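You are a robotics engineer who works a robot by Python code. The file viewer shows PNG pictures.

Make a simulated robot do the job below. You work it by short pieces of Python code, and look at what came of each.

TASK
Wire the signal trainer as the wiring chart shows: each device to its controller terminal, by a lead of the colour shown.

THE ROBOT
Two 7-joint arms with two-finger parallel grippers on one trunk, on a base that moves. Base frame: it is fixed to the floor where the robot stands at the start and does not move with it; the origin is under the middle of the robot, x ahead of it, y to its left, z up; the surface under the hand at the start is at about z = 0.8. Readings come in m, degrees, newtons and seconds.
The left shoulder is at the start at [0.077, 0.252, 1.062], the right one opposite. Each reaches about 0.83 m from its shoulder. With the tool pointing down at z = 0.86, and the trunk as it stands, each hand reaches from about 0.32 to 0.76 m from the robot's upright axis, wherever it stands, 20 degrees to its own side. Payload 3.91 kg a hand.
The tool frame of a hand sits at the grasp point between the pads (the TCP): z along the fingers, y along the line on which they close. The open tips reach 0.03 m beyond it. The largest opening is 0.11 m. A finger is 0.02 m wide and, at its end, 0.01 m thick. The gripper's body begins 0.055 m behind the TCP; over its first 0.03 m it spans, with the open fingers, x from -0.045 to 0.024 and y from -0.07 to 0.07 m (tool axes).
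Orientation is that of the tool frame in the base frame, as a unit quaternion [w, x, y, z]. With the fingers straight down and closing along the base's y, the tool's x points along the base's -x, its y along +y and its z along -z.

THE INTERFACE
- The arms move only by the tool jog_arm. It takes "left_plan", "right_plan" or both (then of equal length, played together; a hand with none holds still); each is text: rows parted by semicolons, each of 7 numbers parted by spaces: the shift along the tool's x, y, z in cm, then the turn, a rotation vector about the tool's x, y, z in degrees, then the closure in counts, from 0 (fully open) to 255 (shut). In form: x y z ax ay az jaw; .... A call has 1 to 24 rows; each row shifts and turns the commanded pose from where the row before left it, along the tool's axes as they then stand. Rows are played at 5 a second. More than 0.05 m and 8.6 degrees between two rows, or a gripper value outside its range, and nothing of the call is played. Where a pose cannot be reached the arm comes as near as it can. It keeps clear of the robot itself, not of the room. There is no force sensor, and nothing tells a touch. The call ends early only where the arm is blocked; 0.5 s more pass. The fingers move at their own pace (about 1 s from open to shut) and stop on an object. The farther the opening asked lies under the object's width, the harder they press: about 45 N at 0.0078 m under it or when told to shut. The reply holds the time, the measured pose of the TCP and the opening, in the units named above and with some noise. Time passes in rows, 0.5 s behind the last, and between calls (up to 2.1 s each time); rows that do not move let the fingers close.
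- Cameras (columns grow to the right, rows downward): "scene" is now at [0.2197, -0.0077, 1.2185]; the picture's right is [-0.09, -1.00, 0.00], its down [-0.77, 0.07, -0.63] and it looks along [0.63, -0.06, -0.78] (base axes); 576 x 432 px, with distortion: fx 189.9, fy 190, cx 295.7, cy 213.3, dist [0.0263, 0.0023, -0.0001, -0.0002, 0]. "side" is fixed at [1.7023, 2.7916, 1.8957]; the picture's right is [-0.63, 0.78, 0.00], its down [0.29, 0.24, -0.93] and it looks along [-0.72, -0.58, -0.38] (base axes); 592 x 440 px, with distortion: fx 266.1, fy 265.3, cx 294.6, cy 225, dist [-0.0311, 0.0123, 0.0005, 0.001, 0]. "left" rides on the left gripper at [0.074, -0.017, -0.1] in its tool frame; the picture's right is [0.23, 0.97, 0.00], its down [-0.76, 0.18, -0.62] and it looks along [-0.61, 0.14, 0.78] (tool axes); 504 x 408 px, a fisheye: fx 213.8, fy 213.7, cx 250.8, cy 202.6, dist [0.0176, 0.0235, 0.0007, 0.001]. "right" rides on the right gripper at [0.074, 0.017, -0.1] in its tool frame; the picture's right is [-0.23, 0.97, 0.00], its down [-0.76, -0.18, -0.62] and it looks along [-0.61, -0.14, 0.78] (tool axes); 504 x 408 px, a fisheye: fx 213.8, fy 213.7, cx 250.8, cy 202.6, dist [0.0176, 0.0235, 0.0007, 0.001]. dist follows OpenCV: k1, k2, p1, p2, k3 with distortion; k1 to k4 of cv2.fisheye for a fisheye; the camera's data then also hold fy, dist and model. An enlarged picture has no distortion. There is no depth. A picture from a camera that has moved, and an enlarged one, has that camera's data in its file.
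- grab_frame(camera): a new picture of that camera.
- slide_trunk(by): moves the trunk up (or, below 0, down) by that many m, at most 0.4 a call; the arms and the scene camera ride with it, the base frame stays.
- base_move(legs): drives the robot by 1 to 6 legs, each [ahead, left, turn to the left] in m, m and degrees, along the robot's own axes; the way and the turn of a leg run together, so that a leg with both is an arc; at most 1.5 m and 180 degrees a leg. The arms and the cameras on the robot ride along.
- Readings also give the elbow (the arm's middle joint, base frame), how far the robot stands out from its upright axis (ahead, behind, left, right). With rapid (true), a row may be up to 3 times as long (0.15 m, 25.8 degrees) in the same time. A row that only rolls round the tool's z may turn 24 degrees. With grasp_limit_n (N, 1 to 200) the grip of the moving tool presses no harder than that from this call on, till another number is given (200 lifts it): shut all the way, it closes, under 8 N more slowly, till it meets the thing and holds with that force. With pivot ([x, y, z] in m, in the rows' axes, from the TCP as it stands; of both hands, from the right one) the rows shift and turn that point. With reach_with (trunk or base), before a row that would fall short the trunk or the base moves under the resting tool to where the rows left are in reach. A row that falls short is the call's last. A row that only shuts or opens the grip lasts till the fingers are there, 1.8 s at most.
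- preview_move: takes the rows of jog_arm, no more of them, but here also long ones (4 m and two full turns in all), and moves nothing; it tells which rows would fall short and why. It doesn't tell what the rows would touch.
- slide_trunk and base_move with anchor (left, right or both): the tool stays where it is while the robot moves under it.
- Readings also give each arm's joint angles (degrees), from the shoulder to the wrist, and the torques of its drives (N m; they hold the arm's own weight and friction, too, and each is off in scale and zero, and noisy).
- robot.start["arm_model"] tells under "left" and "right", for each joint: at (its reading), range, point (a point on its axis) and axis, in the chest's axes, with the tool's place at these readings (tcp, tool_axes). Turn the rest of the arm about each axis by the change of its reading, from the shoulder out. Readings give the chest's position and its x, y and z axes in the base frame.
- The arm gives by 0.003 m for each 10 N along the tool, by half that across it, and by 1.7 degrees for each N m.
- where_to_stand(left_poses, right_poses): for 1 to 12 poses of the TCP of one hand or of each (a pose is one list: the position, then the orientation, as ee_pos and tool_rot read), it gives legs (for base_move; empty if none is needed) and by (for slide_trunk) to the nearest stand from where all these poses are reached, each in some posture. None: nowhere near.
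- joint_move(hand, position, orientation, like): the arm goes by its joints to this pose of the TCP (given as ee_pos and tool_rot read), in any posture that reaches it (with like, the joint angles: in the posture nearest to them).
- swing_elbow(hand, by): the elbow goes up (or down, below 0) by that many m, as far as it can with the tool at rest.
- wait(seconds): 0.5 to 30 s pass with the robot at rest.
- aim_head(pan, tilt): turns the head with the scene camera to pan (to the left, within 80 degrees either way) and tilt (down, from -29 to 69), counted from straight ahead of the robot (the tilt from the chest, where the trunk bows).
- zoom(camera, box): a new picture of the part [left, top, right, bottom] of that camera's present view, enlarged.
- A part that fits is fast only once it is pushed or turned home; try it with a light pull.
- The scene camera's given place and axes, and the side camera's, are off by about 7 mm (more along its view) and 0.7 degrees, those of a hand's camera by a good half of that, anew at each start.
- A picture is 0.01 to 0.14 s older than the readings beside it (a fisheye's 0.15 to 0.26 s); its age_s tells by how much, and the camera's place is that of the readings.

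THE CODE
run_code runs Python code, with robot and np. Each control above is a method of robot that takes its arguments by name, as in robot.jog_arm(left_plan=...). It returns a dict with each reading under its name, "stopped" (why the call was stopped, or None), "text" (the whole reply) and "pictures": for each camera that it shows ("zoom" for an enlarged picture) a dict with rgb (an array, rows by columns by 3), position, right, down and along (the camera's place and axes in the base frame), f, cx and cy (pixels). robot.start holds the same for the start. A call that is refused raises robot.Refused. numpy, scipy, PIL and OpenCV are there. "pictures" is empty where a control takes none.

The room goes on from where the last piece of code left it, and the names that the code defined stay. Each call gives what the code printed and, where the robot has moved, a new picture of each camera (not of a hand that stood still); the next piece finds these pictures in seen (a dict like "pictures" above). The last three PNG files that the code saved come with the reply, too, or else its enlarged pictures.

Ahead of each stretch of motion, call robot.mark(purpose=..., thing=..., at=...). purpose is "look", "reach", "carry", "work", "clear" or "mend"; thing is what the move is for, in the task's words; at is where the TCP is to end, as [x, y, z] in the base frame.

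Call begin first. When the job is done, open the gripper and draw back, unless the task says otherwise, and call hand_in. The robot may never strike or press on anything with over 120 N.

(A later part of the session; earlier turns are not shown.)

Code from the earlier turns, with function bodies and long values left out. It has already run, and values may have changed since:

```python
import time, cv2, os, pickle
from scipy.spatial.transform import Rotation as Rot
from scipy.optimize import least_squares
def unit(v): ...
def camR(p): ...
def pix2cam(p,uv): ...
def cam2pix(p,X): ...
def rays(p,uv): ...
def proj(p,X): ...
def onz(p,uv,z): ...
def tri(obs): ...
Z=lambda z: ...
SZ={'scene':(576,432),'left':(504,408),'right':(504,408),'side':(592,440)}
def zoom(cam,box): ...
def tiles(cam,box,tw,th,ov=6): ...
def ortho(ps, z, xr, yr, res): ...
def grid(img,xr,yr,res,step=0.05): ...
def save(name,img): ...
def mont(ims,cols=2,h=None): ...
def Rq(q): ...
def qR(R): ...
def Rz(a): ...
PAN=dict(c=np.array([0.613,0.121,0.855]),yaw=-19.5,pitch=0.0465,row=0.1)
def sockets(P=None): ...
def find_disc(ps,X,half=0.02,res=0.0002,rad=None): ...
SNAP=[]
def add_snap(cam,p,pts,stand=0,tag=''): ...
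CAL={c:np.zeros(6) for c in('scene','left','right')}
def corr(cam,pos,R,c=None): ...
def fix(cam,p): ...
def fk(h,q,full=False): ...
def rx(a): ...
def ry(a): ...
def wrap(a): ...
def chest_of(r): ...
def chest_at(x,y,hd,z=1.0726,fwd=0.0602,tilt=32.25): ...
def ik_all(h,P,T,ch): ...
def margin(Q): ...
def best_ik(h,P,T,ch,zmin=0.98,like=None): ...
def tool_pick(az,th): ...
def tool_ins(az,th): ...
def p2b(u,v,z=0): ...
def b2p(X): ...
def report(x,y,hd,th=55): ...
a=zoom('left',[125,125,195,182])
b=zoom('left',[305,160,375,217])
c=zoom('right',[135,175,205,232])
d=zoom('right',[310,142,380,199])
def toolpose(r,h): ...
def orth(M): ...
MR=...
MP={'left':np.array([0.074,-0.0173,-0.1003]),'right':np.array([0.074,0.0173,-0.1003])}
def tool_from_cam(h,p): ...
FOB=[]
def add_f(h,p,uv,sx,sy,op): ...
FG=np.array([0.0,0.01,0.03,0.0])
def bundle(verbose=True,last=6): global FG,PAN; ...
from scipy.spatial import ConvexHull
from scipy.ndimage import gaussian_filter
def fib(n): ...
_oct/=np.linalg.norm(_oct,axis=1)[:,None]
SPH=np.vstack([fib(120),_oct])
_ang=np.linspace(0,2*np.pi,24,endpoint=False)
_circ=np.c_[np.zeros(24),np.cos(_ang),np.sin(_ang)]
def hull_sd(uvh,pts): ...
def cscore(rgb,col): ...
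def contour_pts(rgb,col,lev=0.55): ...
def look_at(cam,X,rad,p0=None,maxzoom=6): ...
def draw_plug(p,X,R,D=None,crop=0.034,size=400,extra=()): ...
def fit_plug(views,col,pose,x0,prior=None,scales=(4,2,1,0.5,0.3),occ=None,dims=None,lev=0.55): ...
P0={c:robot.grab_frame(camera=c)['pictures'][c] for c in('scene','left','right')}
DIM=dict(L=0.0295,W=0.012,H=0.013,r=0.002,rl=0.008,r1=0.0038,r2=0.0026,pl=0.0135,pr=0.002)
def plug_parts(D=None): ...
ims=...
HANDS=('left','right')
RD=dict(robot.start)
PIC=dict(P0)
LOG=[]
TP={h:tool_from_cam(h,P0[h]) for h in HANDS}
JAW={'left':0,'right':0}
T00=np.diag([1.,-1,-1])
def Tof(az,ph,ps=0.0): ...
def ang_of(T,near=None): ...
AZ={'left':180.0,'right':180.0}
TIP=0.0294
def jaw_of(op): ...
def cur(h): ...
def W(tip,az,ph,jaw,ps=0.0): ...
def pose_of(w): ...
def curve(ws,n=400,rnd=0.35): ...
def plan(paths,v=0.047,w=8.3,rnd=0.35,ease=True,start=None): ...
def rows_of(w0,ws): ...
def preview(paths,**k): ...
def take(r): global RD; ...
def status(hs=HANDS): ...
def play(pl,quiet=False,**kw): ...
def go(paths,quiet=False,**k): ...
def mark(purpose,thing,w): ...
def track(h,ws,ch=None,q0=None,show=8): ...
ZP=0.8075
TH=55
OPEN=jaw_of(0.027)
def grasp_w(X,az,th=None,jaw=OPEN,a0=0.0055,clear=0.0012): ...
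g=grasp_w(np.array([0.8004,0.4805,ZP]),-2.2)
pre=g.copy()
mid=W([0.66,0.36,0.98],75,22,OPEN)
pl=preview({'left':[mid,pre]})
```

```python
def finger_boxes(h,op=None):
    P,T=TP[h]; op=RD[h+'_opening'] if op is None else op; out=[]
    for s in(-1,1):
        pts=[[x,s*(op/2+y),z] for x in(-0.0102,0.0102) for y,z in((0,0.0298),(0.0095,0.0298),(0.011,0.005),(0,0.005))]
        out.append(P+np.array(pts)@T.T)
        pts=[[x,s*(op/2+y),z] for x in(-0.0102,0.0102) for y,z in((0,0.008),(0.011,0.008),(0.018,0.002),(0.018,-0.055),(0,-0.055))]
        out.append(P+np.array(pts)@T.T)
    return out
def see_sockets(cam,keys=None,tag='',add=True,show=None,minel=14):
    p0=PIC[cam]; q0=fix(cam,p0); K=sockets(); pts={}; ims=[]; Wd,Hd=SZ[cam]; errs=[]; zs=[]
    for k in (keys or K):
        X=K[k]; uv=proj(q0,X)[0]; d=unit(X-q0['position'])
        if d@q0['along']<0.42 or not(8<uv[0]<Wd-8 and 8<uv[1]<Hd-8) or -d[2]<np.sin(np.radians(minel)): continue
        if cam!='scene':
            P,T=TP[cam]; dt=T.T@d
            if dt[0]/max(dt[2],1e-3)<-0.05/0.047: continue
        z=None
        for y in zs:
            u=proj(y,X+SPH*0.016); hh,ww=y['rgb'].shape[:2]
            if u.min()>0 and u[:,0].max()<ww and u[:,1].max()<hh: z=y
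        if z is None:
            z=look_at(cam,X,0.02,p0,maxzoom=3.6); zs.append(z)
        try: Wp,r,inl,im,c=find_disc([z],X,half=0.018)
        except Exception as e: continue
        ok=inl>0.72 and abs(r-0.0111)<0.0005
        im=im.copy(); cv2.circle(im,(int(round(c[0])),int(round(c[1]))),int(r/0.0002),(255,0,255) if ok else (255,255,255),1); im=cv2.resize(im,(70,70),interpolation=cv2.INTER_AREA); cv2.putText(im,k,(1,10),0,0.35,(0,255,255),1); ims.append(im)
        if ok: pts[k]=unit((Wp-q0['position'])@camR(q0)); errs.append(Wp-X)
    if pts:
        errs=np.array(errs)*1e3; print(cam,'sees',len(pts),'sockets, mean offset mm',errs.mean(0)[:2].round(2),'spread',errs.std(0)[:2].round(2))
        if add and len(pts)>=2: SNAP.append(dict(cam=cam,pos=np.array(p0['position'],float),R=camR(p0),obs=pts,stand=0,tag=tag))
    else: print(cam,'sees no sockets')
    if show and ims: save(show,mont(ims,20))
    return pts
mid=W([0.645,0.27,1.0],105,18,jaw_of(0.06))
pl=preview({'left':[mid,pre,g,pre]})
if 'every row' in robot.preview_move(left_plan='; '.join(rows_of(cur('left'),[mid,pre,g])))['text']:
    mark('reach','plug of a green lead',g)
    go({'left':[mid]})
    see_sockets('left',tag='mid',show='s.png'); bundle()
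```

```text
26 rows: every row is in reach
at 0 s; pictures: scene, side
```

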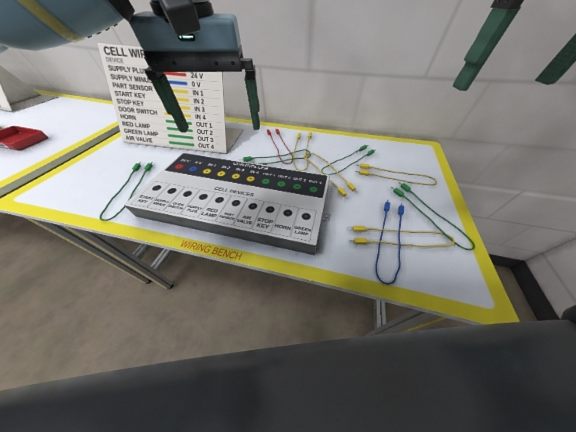

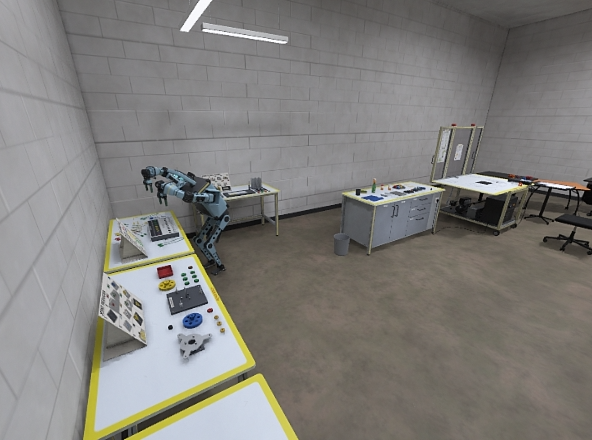

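```python
print(robot.preview_move(left_plan='; '.join(rows_of(cur('left'),[mid,pre,g])))['text'])
pl=preview({'left':[mid,pre,g]})
mark('reach','plug of a green lead',g)
go({'left':[mid]})
see_sockets('left',tag='mid',show='s.png'); bundle()
```

```text
left hand would fall short: row 3 (row 3: joint 7 at its end (1 is at the shoulder); short by 0.02 m and 0.0 degrees; another posture of the arm reaches the last pose; with reach_with the robot looks for a place from which the rows are in reach)
25 rows: left hand would fall short: row 24 (row 24: joint 7 at its end (1 is at the shoulder); short by 0.018 m and 0.0 degrees; another posture of the arm reaches the last pose; with reach_with the robot looks for a place from which the rows are in reach)
left tip [0.6449 0.2696 1.0013] ang [105.05  18.04  -0.17] open 0.0599 q [144, 19, -107, 50, 98, -108, -48] elbow z 1.1687
t 2.7 chest [0.0597, 0.0007, 1.0714] base [0.0008, 0.0006, 0.1]
left miss mm [-0.1 -0.4  1.3] deg [ 0.05  0.04 -0.17]
left sees 7 sockets, mean offset mm [1.97 1.41] spread [0.29 0.3 ]
panel [0.6178 0.1245 0.8502] -19.425 0.04684 0.09968 sd mm [0.37 0.36 2.03] finger [-0.6002  9.5662 28.5684 -0.212 ]
scene rot [0.25 0.38 0.14] shift mm [-5.2   6.61 -5.17] sd [0.08 0.08 0.06] [0.7 1.3 1.5]
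left rot [-0.91 -0.32 -0.35] shift mm [-1.09  3.88  6.52] sd [0.09 0.08 0.06] [0.3 1.  1.6]
right rot [ 0.19  0.09 -0.13] shift mm [-1.4  -3.08 -0.12] sd [0.07 0.05 0.06] [0.2 0.9 1.7]
  scene start 20 rms mm 0.06 [-0. -0. -0.] [-0.  0. -0.]
  right start 19 rms mm 0.16 [ 0.  0. -0.] [-0.  0.  0.]
  left start 18 rms mm 0.13 [ 0.01 -0.01 -0.03] [ 0.  -0.   0.1]
  left mid 7 rms mm 0.21 [-0.    0.01  0.04] [-0.  -0.  -0.1]
  fingers mm [0.22 0.08 0.04 0.21 0.07 0.2  0.2  0.42]
at 3 s; pictures: scene, left, side, s.png
```

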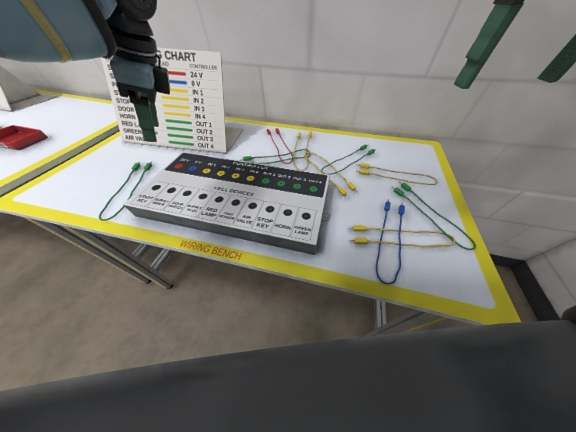

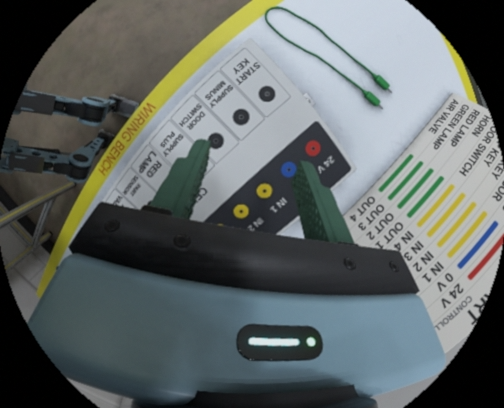

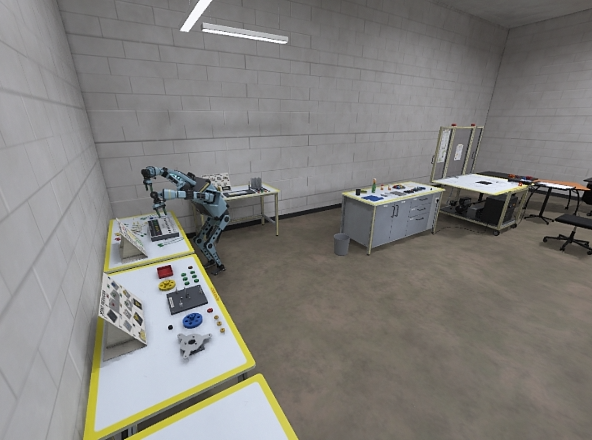

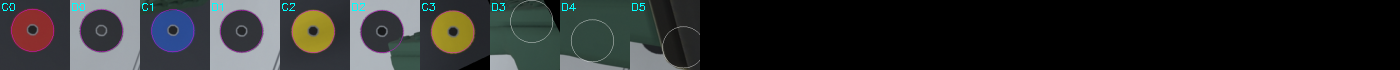

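```python
def table_plug(col,X0,az,cams,freez=True,show='fit.png',scales=(2.5,1.2,0.6,0.3),ret=False,tilt=False):
    X0=np.array(X0,float); V=[look_at(c,X0,0.034,PIC[c]) for c in cams]
    occ=finger_boxes('left')+finger_boxes('right'); occ=[O for O in occ if np.linalg.norm(O.mean(0)-X0)<0.13]
    pose=lambda x:(X0+x[:3]/1e3,Rz(az+x[3])@Rot.from_euler('yx',x[4:6],degrees=True).as_matrix())
    x,n,e=fit_plug(V,col,pose,np.zeros(6),prior=lambda x:np.r_[x[2]*(0.05 if freez else 20),x[4:6]*(0.05 if tilt else 3)],scales=scales,occ=occ)
    X,R=pose(x); print('plug',col,X,'az %.1f'%(az+x[3]),'tilt',x[4:6].round(1),n,'err %.2f'%e)
    ims=[draw_plug(p,X,R,size=300) for p in V]
    if show: save(show,mont(ims,len(ims)))
    return (X,az+x[3],ims) if ret else (X,az+x[3])
X,az=table_plug('g',(0.8004,0.4805,ZP),-2.2,('scene','left'))
def pv(paths,**k):
    pl=plan(paths,**k); N=len(next(iter(pl.values()))); idx=np.unique(np.round(np.linspace(0,N-1,min(N,24))).astype(int))
    return robot.preview_move(**{h+'_plan':'; '.join(rows_of(cur(h),p[idx])) for h,p in pl.items()})['text']
for th in(50,55,58,61):
    g=grasp_w(X,az,th)
    for off in([-0.025,0,0.045],[-0.05,0,0.035],[0,0,0.04]):
        pre=g.copy(); pre[:3]+=off
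        up=g.copy(); up[:3]+=[-0.03,0,0.08]
        print(th,off,pv({'left':[pre,g,g,up]})[:110])
```

```text
plug g [0.8055 0.4816 0.806 ] az -2.3 tilt [-0. -0.] [280, 276] err 0.19
50 [-0.025, 0, 0.045] left hand would fall short: row 15, 16 (row 15: joint 7 at its end (1 is at the shoulder); short by 0.009 m an
50 [-0.05, 0, 0.035] left hand would fall short: row 15, 16 (row 15: joint 7 at its end (1 is at the shoulder); short by 0.005 m an
50 [0, 0, 0.04] left hand would fall short: row 14 (row 14: joint 7 at its end (1 is at the shoulder); short by 0.009 m and 2.
55 [-0.025, 0, 0.045] left hand would fall short: row 16 (row 16: joint 7 at its end (1 is at the shoulder); short by 0.007 m and 0.
55 [-0.05, 0, 0.035] left hand would fall short: row 16 (row 16: joint 7 at its end (1 is at the shoulder); short by 0.011 m and 0.
55 [0, 0, 0.04] left hand would fall short: row 15 (row 15: joint 7 at its end (1 is at the shoulder); short by 0.007 m and 2.
58 [-0.025, 0, 0.045] left hand would fall short: row 16 (row 16: joint 7 at its end (1 is at the shoulder); short by 0.006 m and 0.
58 [-0.05, 0, 0.035] every row is in reach
58 [0, 0, 0.04] left hand would fall short: row 15 (row 15: joint 7 at its end (1 is at the shoulder); short by 0.004 m and 1.
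61 [-0.025, 0, 0.045] every row is in reach
61 [-0.05, 0, 0.035] every row is in reach
61 [0, 0, 0.04] every row is in reach
at 3 s; pictures: scene, side, fit.png
```

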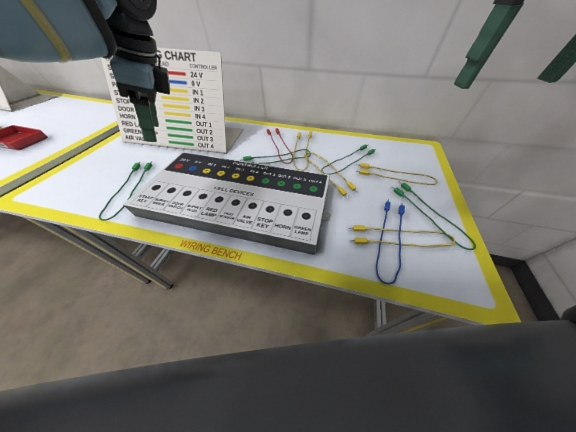

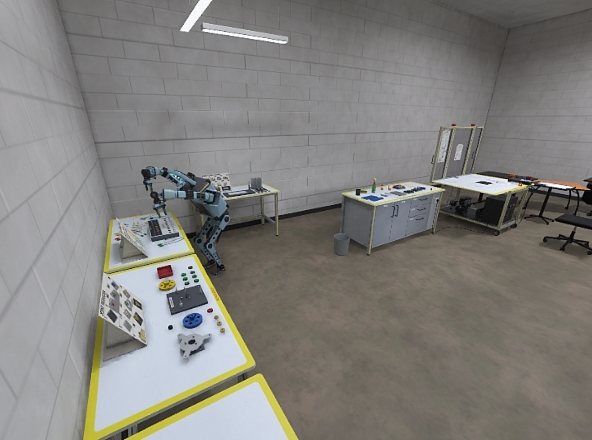

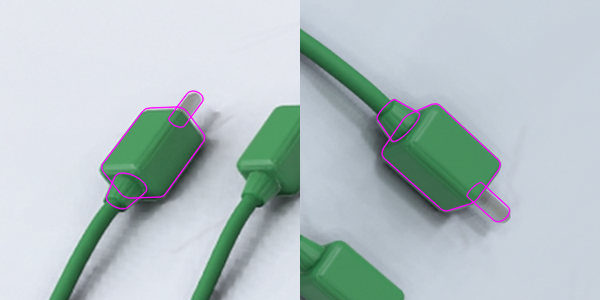

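```python
TH=60
g=grasp_w(X,az); pre=g.copy(); pre[:3]+=[-0.04,0,0.035]; up=g.copy(); up[:3]+=[-0.03,0,0.08]
t=pv({'left':[pre,g,g,up]}); print(t)
if 'every row' in t:
    mark('reach','plug of a green lead',g)
    go({'left':[pre]})
    see_sockets('left',tag='preGA'); see_sockets('scene',tag='s1'); bundle()
    X,az,ims=table_plug('g',X,az,('scene','left'),ret=True)
    zf=zoom('left',[190,130,310,227]); ims.append(cv2.resize(zf['rgb'],(300,300)))
    save('fit.png',mont(ims,3))
    ch=zoom('scene',[90,35,235,155]); save('chart.png',ch['rgb'])
```

```text
every row is in reach
left tip [0.7692 0.4787 0.842 ] ang [-2.58 59.79 -0.08] open 0.0266 q [132, 51, -132, 67, 53, -5, -120] elbow z 1.0853
t 6.4 chest [0.0607, -0.0012, 1.0754] base [0.0008, 0.0006, 0.1]
left miss mm [-1.8 -2.7 -2.5] deg [-0.27 -0.21 -0.08]
left sees 2 sockets, mean offset mm [-2.73  5.81] spread [0.28 0.5 ]
scene sees 20 sockets, mean offset mm [-0.01  0.04] spread [0.07 0.05]
panel [0.6181 0.1251 0.8466] -19.374 0.04694 0.09987 sd mm [0.35 0.2  0.73] finger [-0.0206  9.4664 30.161  -0.7952]
scene rot [0.27 0.36 0.1 ] shift mm [-5.28  8.99 -3.21] sd [0.06 0.06 0.05] [0.6 0.6 0.9]
left rot [-0.89 -0.24 -0.37] shift mm [-1.12  2.22  8.96] sd [0.09 0.07 0.05] [0.3 0.4 0.8]
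right rot [ 0.18  0.13 -0.16] shift mm [-1.63 -4.72  2.36] sd [0.07 0.05 0.05] [0.2 0.4 0.9]
  scene start 20 rms mm 0.06 [-0.  0.  0.] [0. 0. 0.]
  right start 19 rms mm 0.16 [ 0.  0. -0.] [-0. -0.  0.]
  left start 18 rms mm 0.13 [ 0.01 -0.01 -0.03] [0.1 0.  0.1]
  left mid 7 rms mm 0.23 [-0.    0.01  0.04] [-0.   0.  -0.1]
  left preGA 2 rms mm 0.13 [-0.01 -0.   -0.  ] [-0.  -0.   0.1]
  scene s1 20 rms mm 0.05 [-0. -0. -0.] [-0.  0. -0.]
  fingers mm [0.24 0.13 0.02 0.26 0.05 0.18 0.22 0.38]
plug g [0.8028 0.4816 0.8037] az -1.9 tilt [0.2 0. ] [262, 262] err 0.14
at 6 s; pictures: scene, left, side, fit.png, chart.png
```

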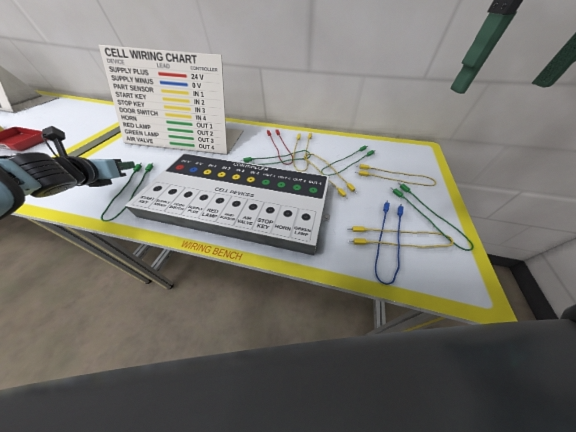

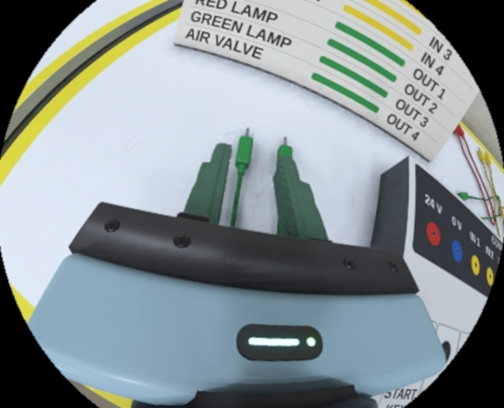

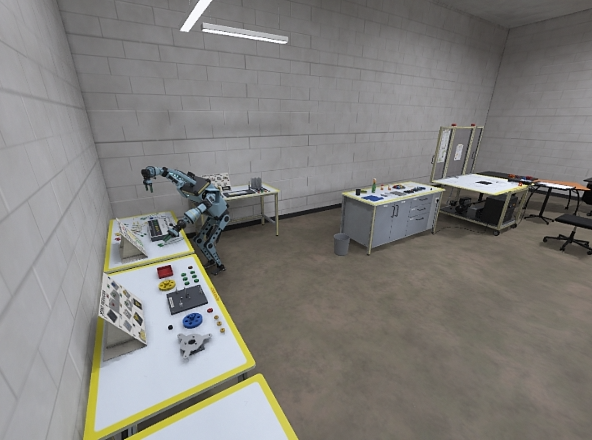

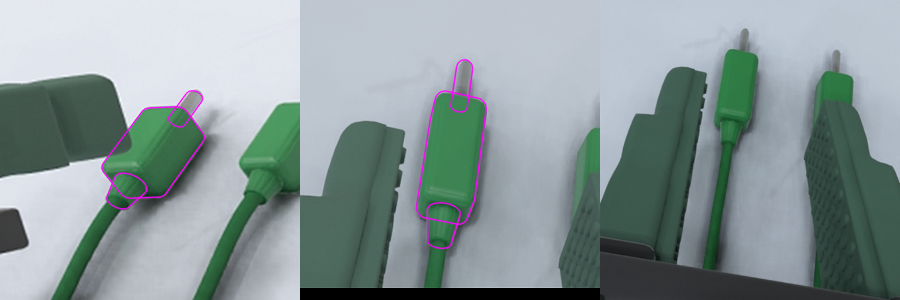

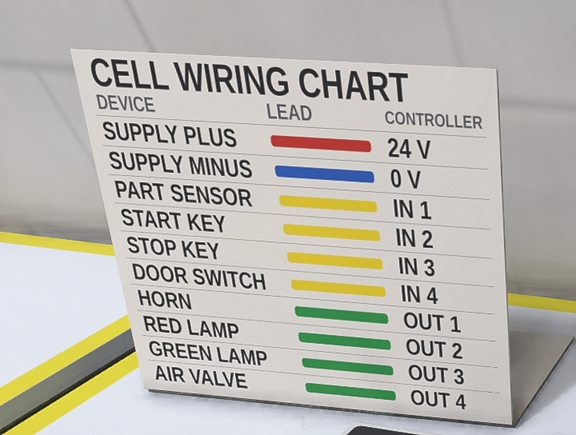

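```python
p=robot.grab_frame(camera='left')['pictures']['left']
print(PIC['left']['position'],p['position'],zf['position'],PIC['left']['age_s'],p['age_s'])
for h,P,T,Pe,Te in LOG: print(h,(T.T@(Pe-P)*1e3).round(1),np.degrees(Rot.from_matrix(T.T@Te).as_rotvec()).round(2))
print(RD['text'])
za=zoom('left',[205,130,300,207]); 
im=(255*(za['rgb']/255.)**0.6).astype(np.uint8); im=cv2.resize(im,None,fx=2,fy=2,interpolation=cv2.INTER_CUBIC)
P,T=tool_from_cam('left',za); q=fix('left',za)
for sy in(-1,1):
    for sx in(-1,1):
        uv=proj(q,P+T@np.array([FG[0]+FG[1]*sx,sy*(0.0133+FG[3]),FG[2]]))[0]*2+0.5; cv2.drawMarker(im,(int(uv[0]),int(uv[1])),(255,0,255),cv2.MARKER_CROSS,9,1); print(sx,sy,uv)
save('f.png',im)
```

```text
[0.6952 0.4995 0.9712] [0.6952 0.4995 0.9712] [0.6952 0.4995 0.9712] 0.208 0.208
left [1.7 0.3 1.1] [ 0.08 -0.    0.03]
right [ 0.3 -0.3  0.3] [-0.02  0.06 -0.04]
left [ 1.3 -0.9  0.6] [0.09 0.06 0.03]
right [ 0.4 -0.4  0.2] [-0.03  0.04 -0.04]
t: 6.4
left_ee_pos: [0.745, 0.4807, 0.8576]
left_tool_rot: [0.011, 0.867, -0.019, 0.499]
left_opening: 0.0266
left_joint angles: [132.1, 51.4, -131.5, 66.6, 53.1, -5.1, -119.5]
left_joint torques: [15.91, -2.34, 11.09, -3.4, -0.18, 0.47, 0.09]
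left_elbow: [0.3008, 0.4962, 1.0853]
right_ee_pos: [0.4948, -0.3216, 1.1487]
right_tool_rot: [0.0, 0.0, 1.0, 0.0]
right_opening: 0.1097
right_joint angles: [2.4, 137.8, 47.1, 87.6, 130.1, -96.8, 31.2]
right_joint torques: [13.33, 6.66, 5.59, -4.58, -0.03, 0.01, -0.01]
right_elbow: [0.2261, -0.4589, 1.2845]
left joints allow a turn about the tool's z of: [150.0, -360.0]
trunk travel left (down, up): [-0.325, 0.189]
robot x, y, heading: [0.0008, 0.0006, 0.1]
stands out: [0.776, 0.311, 0.578, 0.54]
chest position: [0.0607, -0.0012, 1.0754]
chest axes: [[0.8476, 0.0, -0.5306], [0.0, 1.0, 0.0], [0.5306, 0.0, 0.8476]]
head pan, tilt: [-5.4, 50.8]
-1 -1 [300.2888 546.9665]
1 -1 [354.394  287.9041]
-1 1 [659.1323 620.7476]
1 1 [742.8237 374.7483]
at 6 s; pictures: f.png
```

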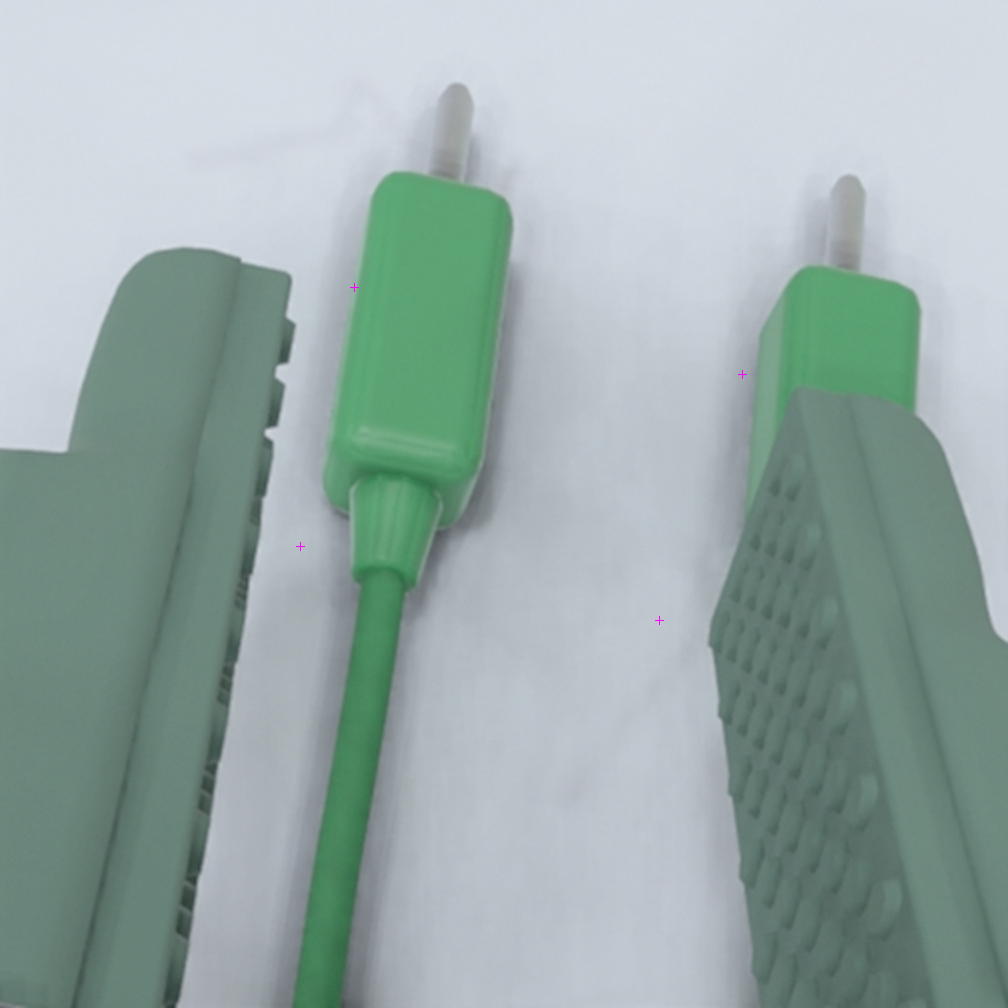

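```python
for uv,sx,sy in (((291,274),1,-1),((797,388),1,1),((709,640),-1,1)): add_f('left',za,(np.array(uv)-0.5)/2,sx,sy,0.0266)
import inspect
def bundle(verbose=True,last=6,fit=None):
    global PAN,FG
    cams=['scene','left','right']; n=len(SNAP)
    def unpack(x):
        P=dict(c=x[:3],yaw=x[3],pitch=x[4],row=x[5]); return P,{c:x[6+6*i:12+6*i] for i,c in enumerate(cams)},x[24:28],x[28:].reshape(n,6)
    def res(x,split=False):
        P,C,G,E=unpack(x); K=sockets(P); out=[]; ER=Rot.from_rotvec(E[:,:3]).as_matrix()
        for s,e,er in zip(SNAP,E,ER):
            pos,R=corr(s['cam'],s['pos'],s['R'],C[s['cam']]); pos=pos+e[3:]; R=er@R
            X=np.array([K[k] for k in s['obs']])-pos; d=np.array(list(s['obs'].values()))@R.T
            out.append(np.cross(X,d).ravel()/0.0002)
        fo=[]
        HC={h:corr(h,MP[h],MR[h],C[h]) for h in('left','right')}
        for h,ray,sx,sy,op in FOB:
            pos,R=HC[h]; fo.append(np.cross(np.array([G[0]+sx*G[1],sy*(op/2+G[3]),G[2]])-pos,R@ray)/0.00025)
        out.append(np.concatenate(fo))
        if split: return out
        for c in cams:
            k=1 if c=='scene' else 0.7
            out+= [C[c][:3]/np.radians(0.6*k),C[c][3:]/(0.007*k)]
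        out+=[(E[:,:3]/np.radians(0.05)).ravel(),(E[:,3:]/0.0004).ravel(),(G-[0,0.01,0.03,0.002])/[0.002,0.002,0.004,0.004]]
        return np.concatenate(out)
    x0=np.r_[PAN['c'],PAN['yaw'],PAN['pitch'],PAN['row'],np.concatenate([CAL[c] for c in cams]),FG,np.zeros(6*n)]
    f=least_squares(res,x0,x_scale=np.r_[[1e-3]*3,0.1,1e-4,1e-4,[1e-3]*(22+6*n)],loss='soft_l1',f_scale=2.5,max_nfev=25)
    P,C,FG,E=unpack(f.x); PAN=P; CAL.update(C)
    sd=np.sqrt(np.diag(np.linalg.inv(f.jac.T@f.jac)))
    if verbose:
        print('panel',P['c'],round(P['yaw'],3),round(P['pitch'],5),round(P['row'],5),'sd mm',(sd[:3]*1e3).round(2),'finger',(FG*1e3).round(2))
        for i,c in enumerate(cams): print(c,'rot',np.degrees(C[c][:3]).round(2),'shift mm',(C[c][3:]*1e3).round(2),'sd',np.degrees(sd[6+6*i:9+6*i]).round(2),(sd[9+6*i:12+6*i]*1e3).round(1))
        rs=res(f.x,True)
        for s,r,e in list(zip(SNAP,rs,E))[-last:]: print(' ',s['cam'],s['tag'],len(s['obs']),'rms mm %.2f'%(0.2*np.sqrt((r**2).sum()/len(s['obs']))),np.degrees(e[:3]).round(2),(e[3:]*1e3).round(1))
        print('  fingers mm',(np.linalg.norm(rs[-1].reshape(-1,3),axis=1)*0.25).round(2))
bundle()
X,az=table_plug('g',X,az,('scene','left'))
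# commanded pose so far
P_,T_=np.array(robot.start['left_ee_pos']),Tof(180,0)
steps=[(tool_from_cam('left',P0['left']),pose_of(mid)),((LOG[0][1],LOG[0][2]),pose_of(pre))]
for ((Pa,Ta),(Pb,Tb)),l in zip(steps,(LOG[0],LOG[2])):
    P_,T_=P_+T_@Ta.T@(Pb-Pa),T_@Ta.T@Tb
    print('cmd',P_,'ee-cmd',((l[3]-P_)*1e3).round(1),'cam-cmd',((l[1]-P_)*1e3).round(1),np.degrees(Rot.from_matrix(l[2]@T_.T).as_rotvec()).round(2),np.degrees(Rot.from_matrix(l[4]@T_.T).as_rotvec()).round(2))
CMD={'left':(P_,T_),'right':(np.array(robot.start['right_ee_pos']),Tof(180,0))}
```

```text
panel [0.6161 0.1256 0.8498] -19.435 0.04694 0.09986 sd mm [0.56 0.39 1.14] finger [-4.39 10.41 38.64  4.34]
scene rot [0.27 0.4  0.15] shift mm [-5.98  8.63 -7.05] sd [0.06 0.07 0.06] [0.8 0.7 1.4]
left rot [-0.86 -0.23 -0.32] shift mm [-2.15  2.52  5.08] sd [0.11 0.09 0.06] [0.4 0.6 1.3]
right rot [ 0.14  0.1  -0.12] shift mm [-0.74 -5.16 -2.14] sd [0.08 0.07 0.07] [0.3 0.5 1.3]
  scene start 20 rms mm 0.06 [0. 0. 0.] [ 0. -0.  0.]
  right start 19 rms mm 0.17 [-0.01 -0.   -0.03] [ 0.1 -0.7  0. ]
  left start 18 rms mm 0.14 [ 0.05 -0.01 -0.04] [0.2 1.7 0.1]
  left mid 7 rms mm 0.17 [-0.01  0.02  0.08] [-0.1 -0.1 -0.6]
  left preGA 2 rms mm 0.11 [-0.03 -0.   -0.01] [-0.1 -0.2  0.5]
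  scene s1 20 rms mm 0.05 [-0. -0. -0.] [-0.  0. -0.]
  fingers mm [0.21 0.31 0.04 0.4  0.1  0.25 0.15 0.43 0.27 0.08 0.54]
plug g [0.8022 0.483  0.806 ] az -2.3 tilt [ 0. -0.] [228, 444] err 0.17
cmd [0.6463 0.2626 1.0275] ee-cmd [0.6 0.2 1.3] cam-cmd [ 0.8 -1.8  1.7] [ 0.06 -0.12  0.  ] [ 0.04 -0.04 -0.  ]
cmd [0.7444 0.484  0.857 ] ee-cmd [ 0.6 -3.3  0.6] cam-cmd [-0.6 -4.2 -0.2] [-0.01  0.1  -0.27] [ 0.06  0.03 -0.21]
at 6 s; pictures: fit.png
```

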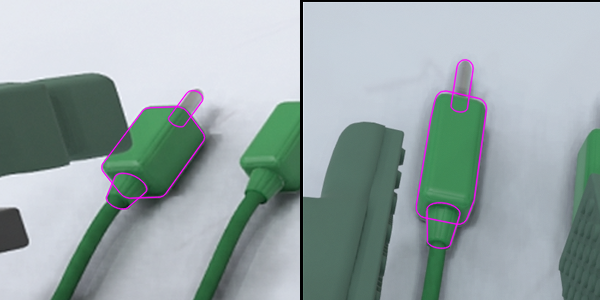

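```python
r=robot.wait(seconds=0.5); take(r); status(['left'])
zb=zoom('left',[205,130,300,207]); print(za['position'],zb['position'],zb['age_s'],r['left_ee_pos'])
save('f.png',mont([(255*(z['rgb']/255.)**0.6).astype(np.uint8) for z in (za,zb)]))
```

```text
left tip [0.7691 0.4789 0.8419] ang [-2.51 59.76 -0.08] open 0.0266 q [132, 51, -131, 67, 53, -5, -120] elbow z 1.0853
t 6.9 chest [0.0608, -0.0012, 1.0754] base [0.0008, 0.0006, 0.1]
[0.6952 0.4995 0.9712] [0.6952 0.4996 0.9711] 0.185 [0.745, 0.4808, 0.8575]
at 7 s; pictures: scene, side, f.png
```

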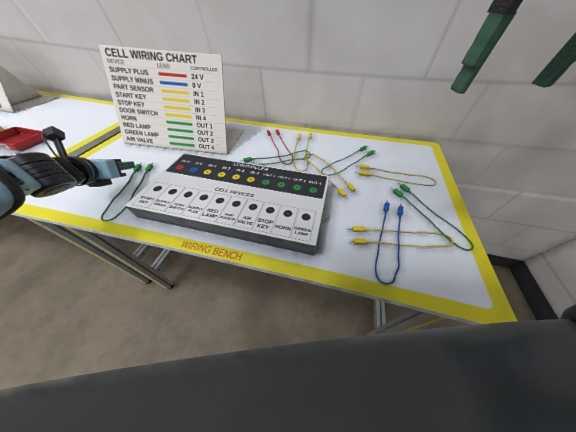

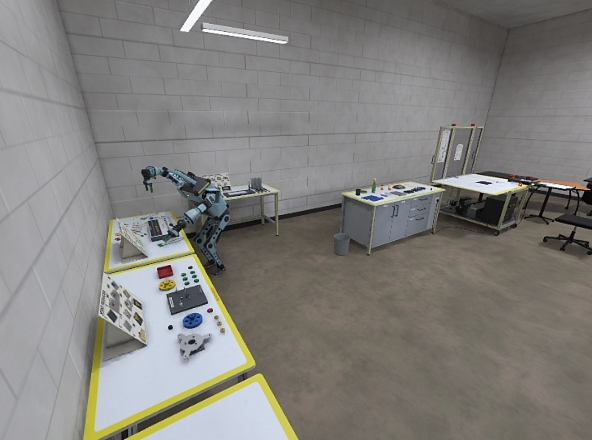

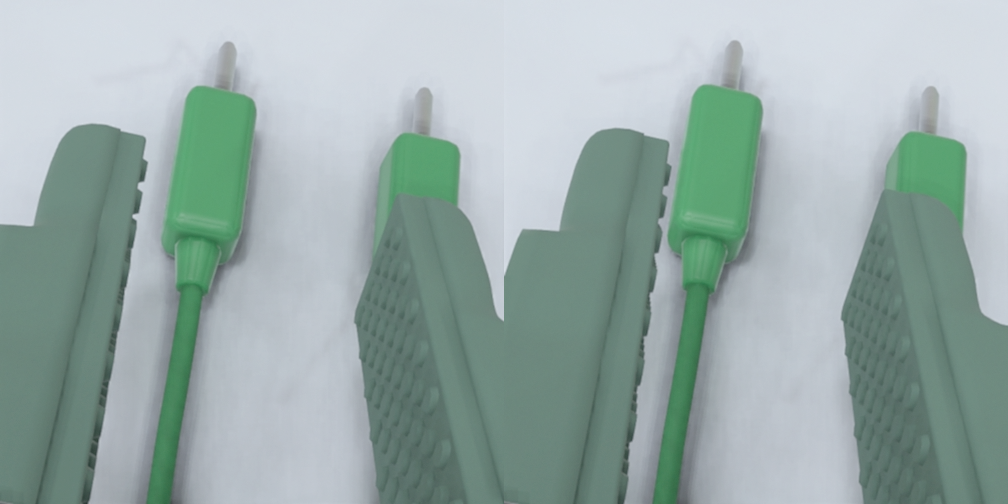

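```python
del FOB[-3:]
for uv,sx,sy in (((165,141),1,-1),((381,190),1,1),((338,317),-1,1)): add_f('left',zb,np.array(uv,float),sx,sy,0.0266)
SNAP[:]=[s for s in SNAP if s['tag']!='preGA']
see_sockets('left',tag='preGA',minel=10,show='s.png'); bundle()
X,az=table_plug('g',X,az,('scene','left'))
```

```text
left sees 2 sockets, mean offset mm [0.33 0.81] spread [0.14 0.06]
panel [0.6174 0.1252 0.8482] -19.391 0.04692 0.09984 sd mm [0.53 0.32 1.08] finger [-1.66  9.84 32.68  1.01]
scene rot [0.27 0.37 0.11] shift mm [-5.41  8.51 -4.78] sd [0.06 0.07 0.06] [0.7 0.7 1.4]
left rot [-0.86 -0.23 -0.36] shift mm [-1.49  2.66  7.3 ] sd [0.11 0.09 0.06] [0.4 0.5 1.2]
right rot [ 0.17  0.12 -0.16] shift mm [-1.29 -4.52  0.49] sd [0.08 0.07 0.07] [0.3 0.5 1.3]
  scene start 20 rms mm 0.06 [0. 0. 0.] [ 0. -0.  0.]
  right start 19 rms mm 0.16 [-0.   -0.   -0.01] [-0.  -0.3  0. ]
  left start 18 rms mm 0.12 [ 0.03 -0.01 -0.04] [0.1 0.5 0.1]
  left mid 7 rms mm 0.16 [-0.01  0.02  0.08] [-0.1 -0.1 -0.4]
  scene s1 20 rms mm 0.05 [-0. -0. -0.] [-0.  0. -0.]
  left preGA 2 rms mm 0.13 [-0.02 -0.   -0.01] [-0.  -0.1  0.3]
  fingers mm [0.2  0.22 0.07 0.43 0.1  0.23 0.17 0.34 0.13 0.03 0.54]
plug g [0.8023 0.482  0.8051] az -2.3 tilt [ 0. -0.] [254, 461] err 0.18
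at 7 s; pictures: s.png, fit.png
```

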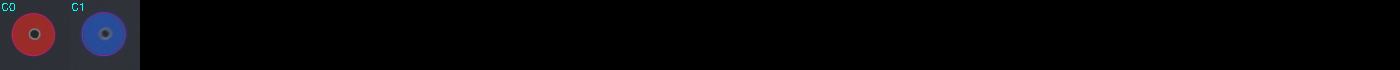

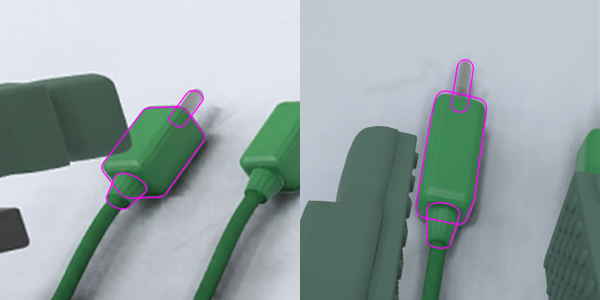

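```python
P,T=TP['left']
zs=look_at('scene',P+T@np.array([0,0,0.02]),0.035,PIC['scene'])
im=(255*(zs['rgb']/255.)**0.6).astype(np.uint8); im=cv2.resize(im,None,fx=2,fy=2,interpolation=cv2.INTER_CUBIC)
for G,colr in ((FG,(255,0,255)),((0,0.0098,0.03,0.001),(255,255,0))):
  for sy in(-1,1):
    for sx in(-1,1):
        for w in (0,0.003):
            uv=proj(zs,P+T@np.array([G[0]+G[1]*sx,sy*(0.0133+G[3]+w),G[2]]))[0]*2+0.5; cv2.drawMarker(im,(int(uv[0]),int(uv[1])),colr,cv2.MARKER_CROSS,9,1)
save('f.png',im); print(zs['f'])
```

```text
1953.4
at 7 s; pictures: f.png
```

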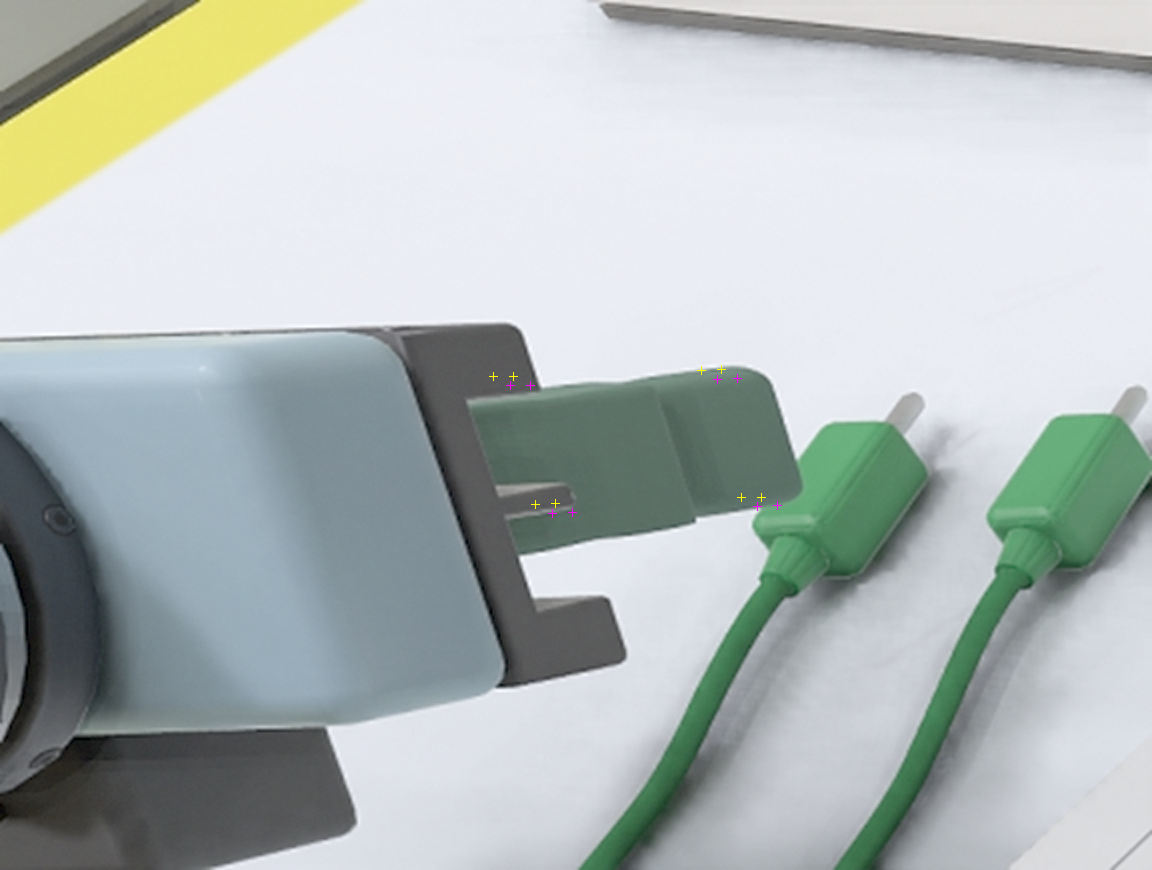

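```python
TIP=0.0305
OFF={}
def set_off(h): OFF[h]=(CMD[h][0]-TP[h][0],CMD[h][1]@TP[h][1].T)
for h in HANDS: set_off(h)
def cur(h):
    """where the hand is told to be, less its standing error"""
    P=CMD[h][0]-OFF[h][0]; T=OFF[h][1].T@CMD[h][1]; return np.r_[P+TIP*T[:,2],ang_of(T,AZ[h]),JAW[h]]
def meas(h):
    P,T=TP[h]; return np.r_[P+TIP*T[:,2],ang_of(T,AZ[h]),JAW[h]]
def curve(ws,n=400,rnd=0.35):
    ws=np.array(ws,float); m=len(ws)-1; s=np.linspace(0,m,n*m+1)
    C=np.array([np.interp(s,np.arange(m+1),ws[:,k]) for k in range(7)]).T
    for i in range(1,m):
        a=ws[i]+(ws[i-1]-ws[i])*rnd; b=ws[i]+(ws[i+1]-ws[i])*rnd; sel=np.abs(s-i)<rnd; t=((s[sel]-i+rnd)/(2*rnd))[:,None]
        C[sel]=(1-t)**2*a+2*t*(1-t)*ws[i]+t*t*b
    C[:,6]=ws[np.clip(np.ceil(s-1e-9).astype(int),1,m),6]
    return C
def plan(paths,v=0.047,w=8.3,rnd=0.35,ease=True,start=None,settle=0):
    m=max(len(p) for p in paths.values()); Cs={}
    for h,p in paths.items():
        C=curve([cur(h) if not start else start[h]]+list(p),rnd=rnd); Cs[h]=C[np.round(np.linspace(0,len(C)-1,400*m+1)).astype(int)] if len(p)==m else np.array([np.interp(np.linspace(0,1,400*m+1),np.linspace(0,1,len(C)),C[:,k]) for k in range(7)]).T
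    cost=np.zeros(400*m)
    for h,C in Cs.items():
        R=Rot.from_euler('ZXY',np.c_[C[:,3],C[:,5],-C[:,4]],degrees=True); z=-R.as_matrix()[:,:,2]; P=C[:,:3]-TIP*z
        cost=np.maximum(cost,np.maximum(np.linalg.norm(np.diff(P,axis=0),axis=1)/v,np.degrees((R[:-1].inv()*R[1:]).magnitude())/w))
    S=np.r_[0,np.cumsum(cost+1e-9)]; tot=S[-1]
    if ease and tot>2.5:
        N=int(np.ceil(tot+1.0)); st=np.ones(N); st[0]=st[-1]=0.5
    else: N=max(1,int(np.ceil(tot))); st=np.ones(N)
    u=np.interp(np.cumsum(st)/st.sum()*tot,S,np.arange(len(S))); u=np.r_[u,[u[-1]]*settle]; out={}
    for h,C in Cs.items():
        A=np.array([np.interp(u,np.arange(len(C)),C[:,k]) for k in range(7)]).T
        js=np.array([p[6] for p in paths[h]]); A[:,6]=js[np.abs(C[np.round(u).astype(int),6][:,None]-js).argmin(1)]; out[h]=A
    return out
def cmd_rows(h,ws):
    P,T=CMD[h]; out=[]; ends=[]
    for w in ws:
        P2,T2=pose_of(w); P2=P2+OFF[h][0]; T2=OFF[h][1]@T2
        d=np.round(T.T@(P2-P)*100,3); a=np.round(np.degrees(Rot.from_matrix(T.T@T2).as_rotvec()),3)
        if np.abs(d).max()<0.002 and np.abs(a).max()<0.002: d=d*0; a=a*0
        out.append('%.3f %.3f %.3f %.3f %.3f %.3f %d'%(*d,*a,int(round(w[6])))); P,T=P+T@d/100,T@Rot.from_rotvec(np.radians(a)).as_matrix(); ends.append((P,T))
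    return out,ends
def pvl(pl):
    N=len(next(iter(pl.values()))); idx=np.unique(np.round(np.linspace(0,N-1,min(N,24))).astype(int))
    return robot.preview_move(**{h+'_plan':'; '.join(cmd_rows(h,p[idx])[0]) for h,p in pl.items()})['text']
def pv(paths,**k): return pvl(plan(paths,**k))
def status(hs=HANDS):
    for h in hs: print(h,'tip',meas(h)[:3],'ang',meas(h)[3:6].round(2),'open',RD[h+'_opening'],'q',np.round(RD[h+'_joint angles']).astype(int).tolist(),'elbow z',RD[h+'_elbow'][2])
    print('t',RD['t'],'chest',RD['chest position'],'base',RD['robot x, y, heading'])
def play(pl,quiet=False,free=True,**kw):
    RW={h:cmd_rows(h,p) for h,p in pl.items()}; N=len(next(iter(pl.values()))); k=int(np.ceil(N/24)); cuts=np.round(np.linspace(0,N,k+1)).astype(int); bad=False
    for a,b in zip(cuts[:-1],cuts[1:]):
        r=robot.jog_arm(**{h+'_plan':'; '.join(x[0][a:b]) for h,x in RW.items()},**kw)
        for h in pl: AZ[h]=pl[h][b-1][3]; JAW[h]=int(round(pl[h][b-1][6])); CMD[h]=RW[h][1][b-1]
        if r['stopped'] or 'short' in r['text']: print('STOPPED',r['stopped']); print(r['text']); bad=True; break
    take(r)
    for h in pl:
        if bad: CMD[h]=(np.array(r[h+'_ee_pos']),orth(Rq(r[h+'_tool_rot'])))
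        if free or bad: set_off(h)
    if not quiet:
        status(list(pl))
        for h in pl: print(h,'miss mm',((meas(h)[:3]-pl[h][-1][:3])*1e3).round(1),'deg',(meas(h)[3:6]-pl[h][-1][3:6]).round(2),'off',(OFF[h][0]*1e3).round(1))
    if bad: raise RuntimeError('move ended short')
    return r
def go(paths,quiet=False,free=True,check=True,**k):
    pl=plan(paths,**k)
    if check:
        t=pvl(pl)
        if 'every row' not in t: raise RuntimeError(t)
    return play(pl,quiet,free)
def sh(w,d=(0,0,0),jaw=None,az=0,ph=0):
    w=np.array(w,float); w[:3]+=d; w[3]+=az; w[4]+=ph
    if jaw is not None: w[6]=jaw
    return w
OPEN=JAW['left']
g=grasp_w(X,az,jaw=OPEN,clear=0.0018); print(g)
mark('reach','plug of a green lead',g)
go({'left':[sh(g,[-0.008,0,0.014]),g]},v=0.015,settle=1)
def hand_view(h,rad=0.03,cams=None):
    P,T=TP[h]; return [look_at(c,P+T@np.array([0,0,0.03]),rad,PIC[c]) for c in (cams or (h,'scene'))]
X2,az2,ims=table_plug('g',X,az,('left',),freez=False,ret=True)
save('fit.png',mont([(255*(p['rgb']/255.)**0.7).astype(np.uint8) for p in hand_view('left')]+ims,3))
```

```text
[  0.8078   0.4817   0.8091  -2.3368  60.       0.     192.    ]
left tip [0.8071 0.4824 0.8092] ang [-2.07 59.87 -0.24] open 0.0266 q [126, 40, -141, 48, 46, 5, -100] elbow z 1.0632
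t 8.3 chest [0.0607, -0.001, 1.0749] base [0.0008, 0.0006, 0.1]
left miss mm [-0.7  0.7  0.1] deg [ 0.27 -0.13 -0.24] off [1.2 3.4 0.2]
plug g [0.8028 0.4828 0.8051] az -2.3 tilt [0. 0.] [312] err 0.12
at 8 s; pictures: scene, left, side, fit.png
```

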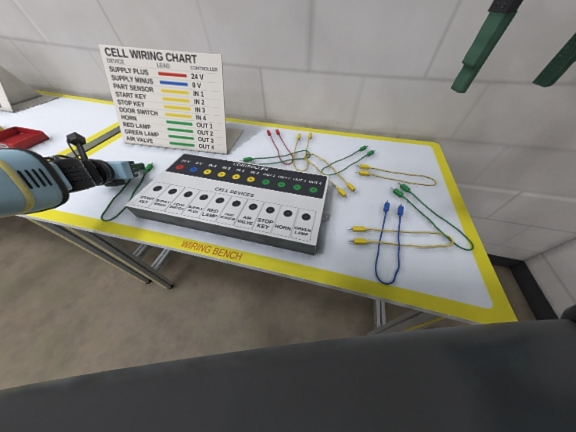

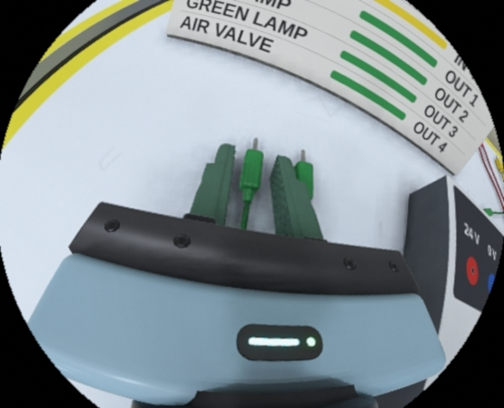

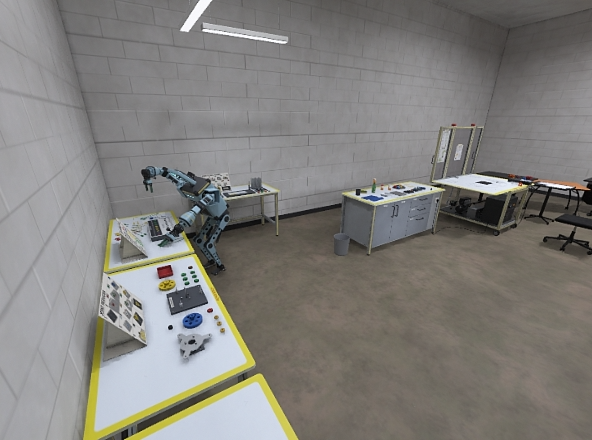

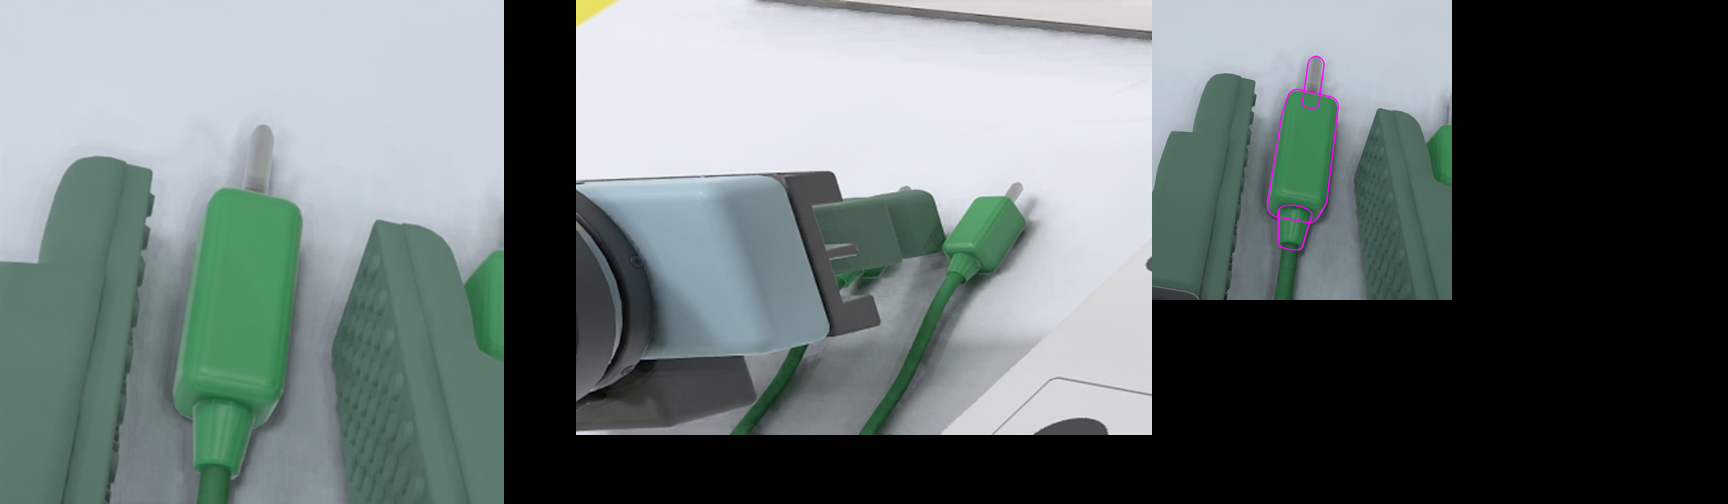

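```python
HELD={}
def to_tool(h,X,R): P,T=TP[h]; return T.T@(X-P),T.T@R
def from_tool(h,pose=None):
    P,T=pose or TP[h]; x,R=HELD[h]; return P+T@x,T@R
def grip(h,X,az):
    x,R=to_tool(h,X,Rz(az)); x[1]=0; a=np.degrees(np.arctan2(R[0,0],R[2,0]))
    HELD[h]=(x,Rin(a))
    r=play({h:np.array([sh(cur(h),jaw=255)])},quiet=True,free=False); print('grip',h,r[h+'_opening'],'plug in tool',(x*1e3).round(1),'angle %.1f'%a)
def Rin(a,b=0.0):
    """plug axes in the tool: pin direction a degrees from the fingers towards the camera side"""
    a=np.radians(a); ax=np.array([np.sin(a),0,np.cos(a)]); y=np.array([0,-1.,0]); R=np.c_[ax,y,np.cross(ax,y)]
    return R@Rot.from_euler('z',b,degrees=True).as_matrix()
g=cur('left')
LP=[sh(g,[-0.02,0,0.07],255),W([0.66,0.47,1.08],25,40,255),W([0.55,0.42,1.27],70,5,255),W([0.52,0.13,1.30],115,-30,255)]
r0=cur('right'); rw=W([0.47,-0.08,1.0],205,-30,jaw_of(0.045))
RP=[r0,r0*0.75+rw*0.25,r0*0.35+rw*0.65,rw]
for w in RP[1:]: w[6]=rw[6]
print(pv({'left':LP,'right':RP},v=0.04))
grip('left',X2,az2)
def inhand(h,col,cams=None,show='fit.png',tight=True,ret=False,lev=0.55):
    X0,R0=from_tool(h); V=[look_at(c,X0,0.034,PIC[c]) for c in (cams or (h,))]
    P,T=TP[h]; x0,Rt=HELD[h]; a0=np.degrees(np.arctan2(Rt[0,0],Rt[2,0])); nrm=Rin(a0)[:,2]; ax=Rin(a0)[:,0]
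    pose=lambda x:(P+T@(x0+(ax*x[0]+nrm*x[1]+np.array([0,x[2],0]))/1e3),T@Rin(a0+x[3],x[4]))
    occ=finger_boxes(h)
    pr=np.array([0.1,1.0 if tight else 0.1,0.3,0.5 if tight else 0.03,0.3])
    x,n,e=fit_plug(V,col,pose,np.zeros(5),prior=lambda x:x*pr,scales=(1.5,0.8,0.4,0.25),occ=occ,lev=lev)
    X,R=pose(x); HELD[h]=to_tool(h,X,R); print('in hand',h,(HELD[h][0]*1e3).round(2),'angle %.1f'%(a0+x[3]),'change',x.round(2),n,'err %.2f'%e)
    ims=[draw_plug(p,X,R,size=400) for p in V]
    if show: save(show,mont(ims,len(ims)))
    return ims
inhand('left','g');
```

```text
left hand would fall short: row 15, 16, 17, 18, 19, 20, 21 (row 15: joint 1, 6 at its end (1 is at the shoulder); short by 0.027 m and 7.0 degrees; another posture of the arm reaches the last pose; with reach_with the robot looks for a place from which the rows are in reach)
grip left 0.0117 plug in tool [-5.7  0.  28.9] angle 30.1
in hand left [-5.67 -0.23 29.77] angle 29.5 change [ 0.82 -0.41 -0.23 -0.64  0.35] [155] err 0.16
at 9 s; pictures: scene, left, side, fit.png
```

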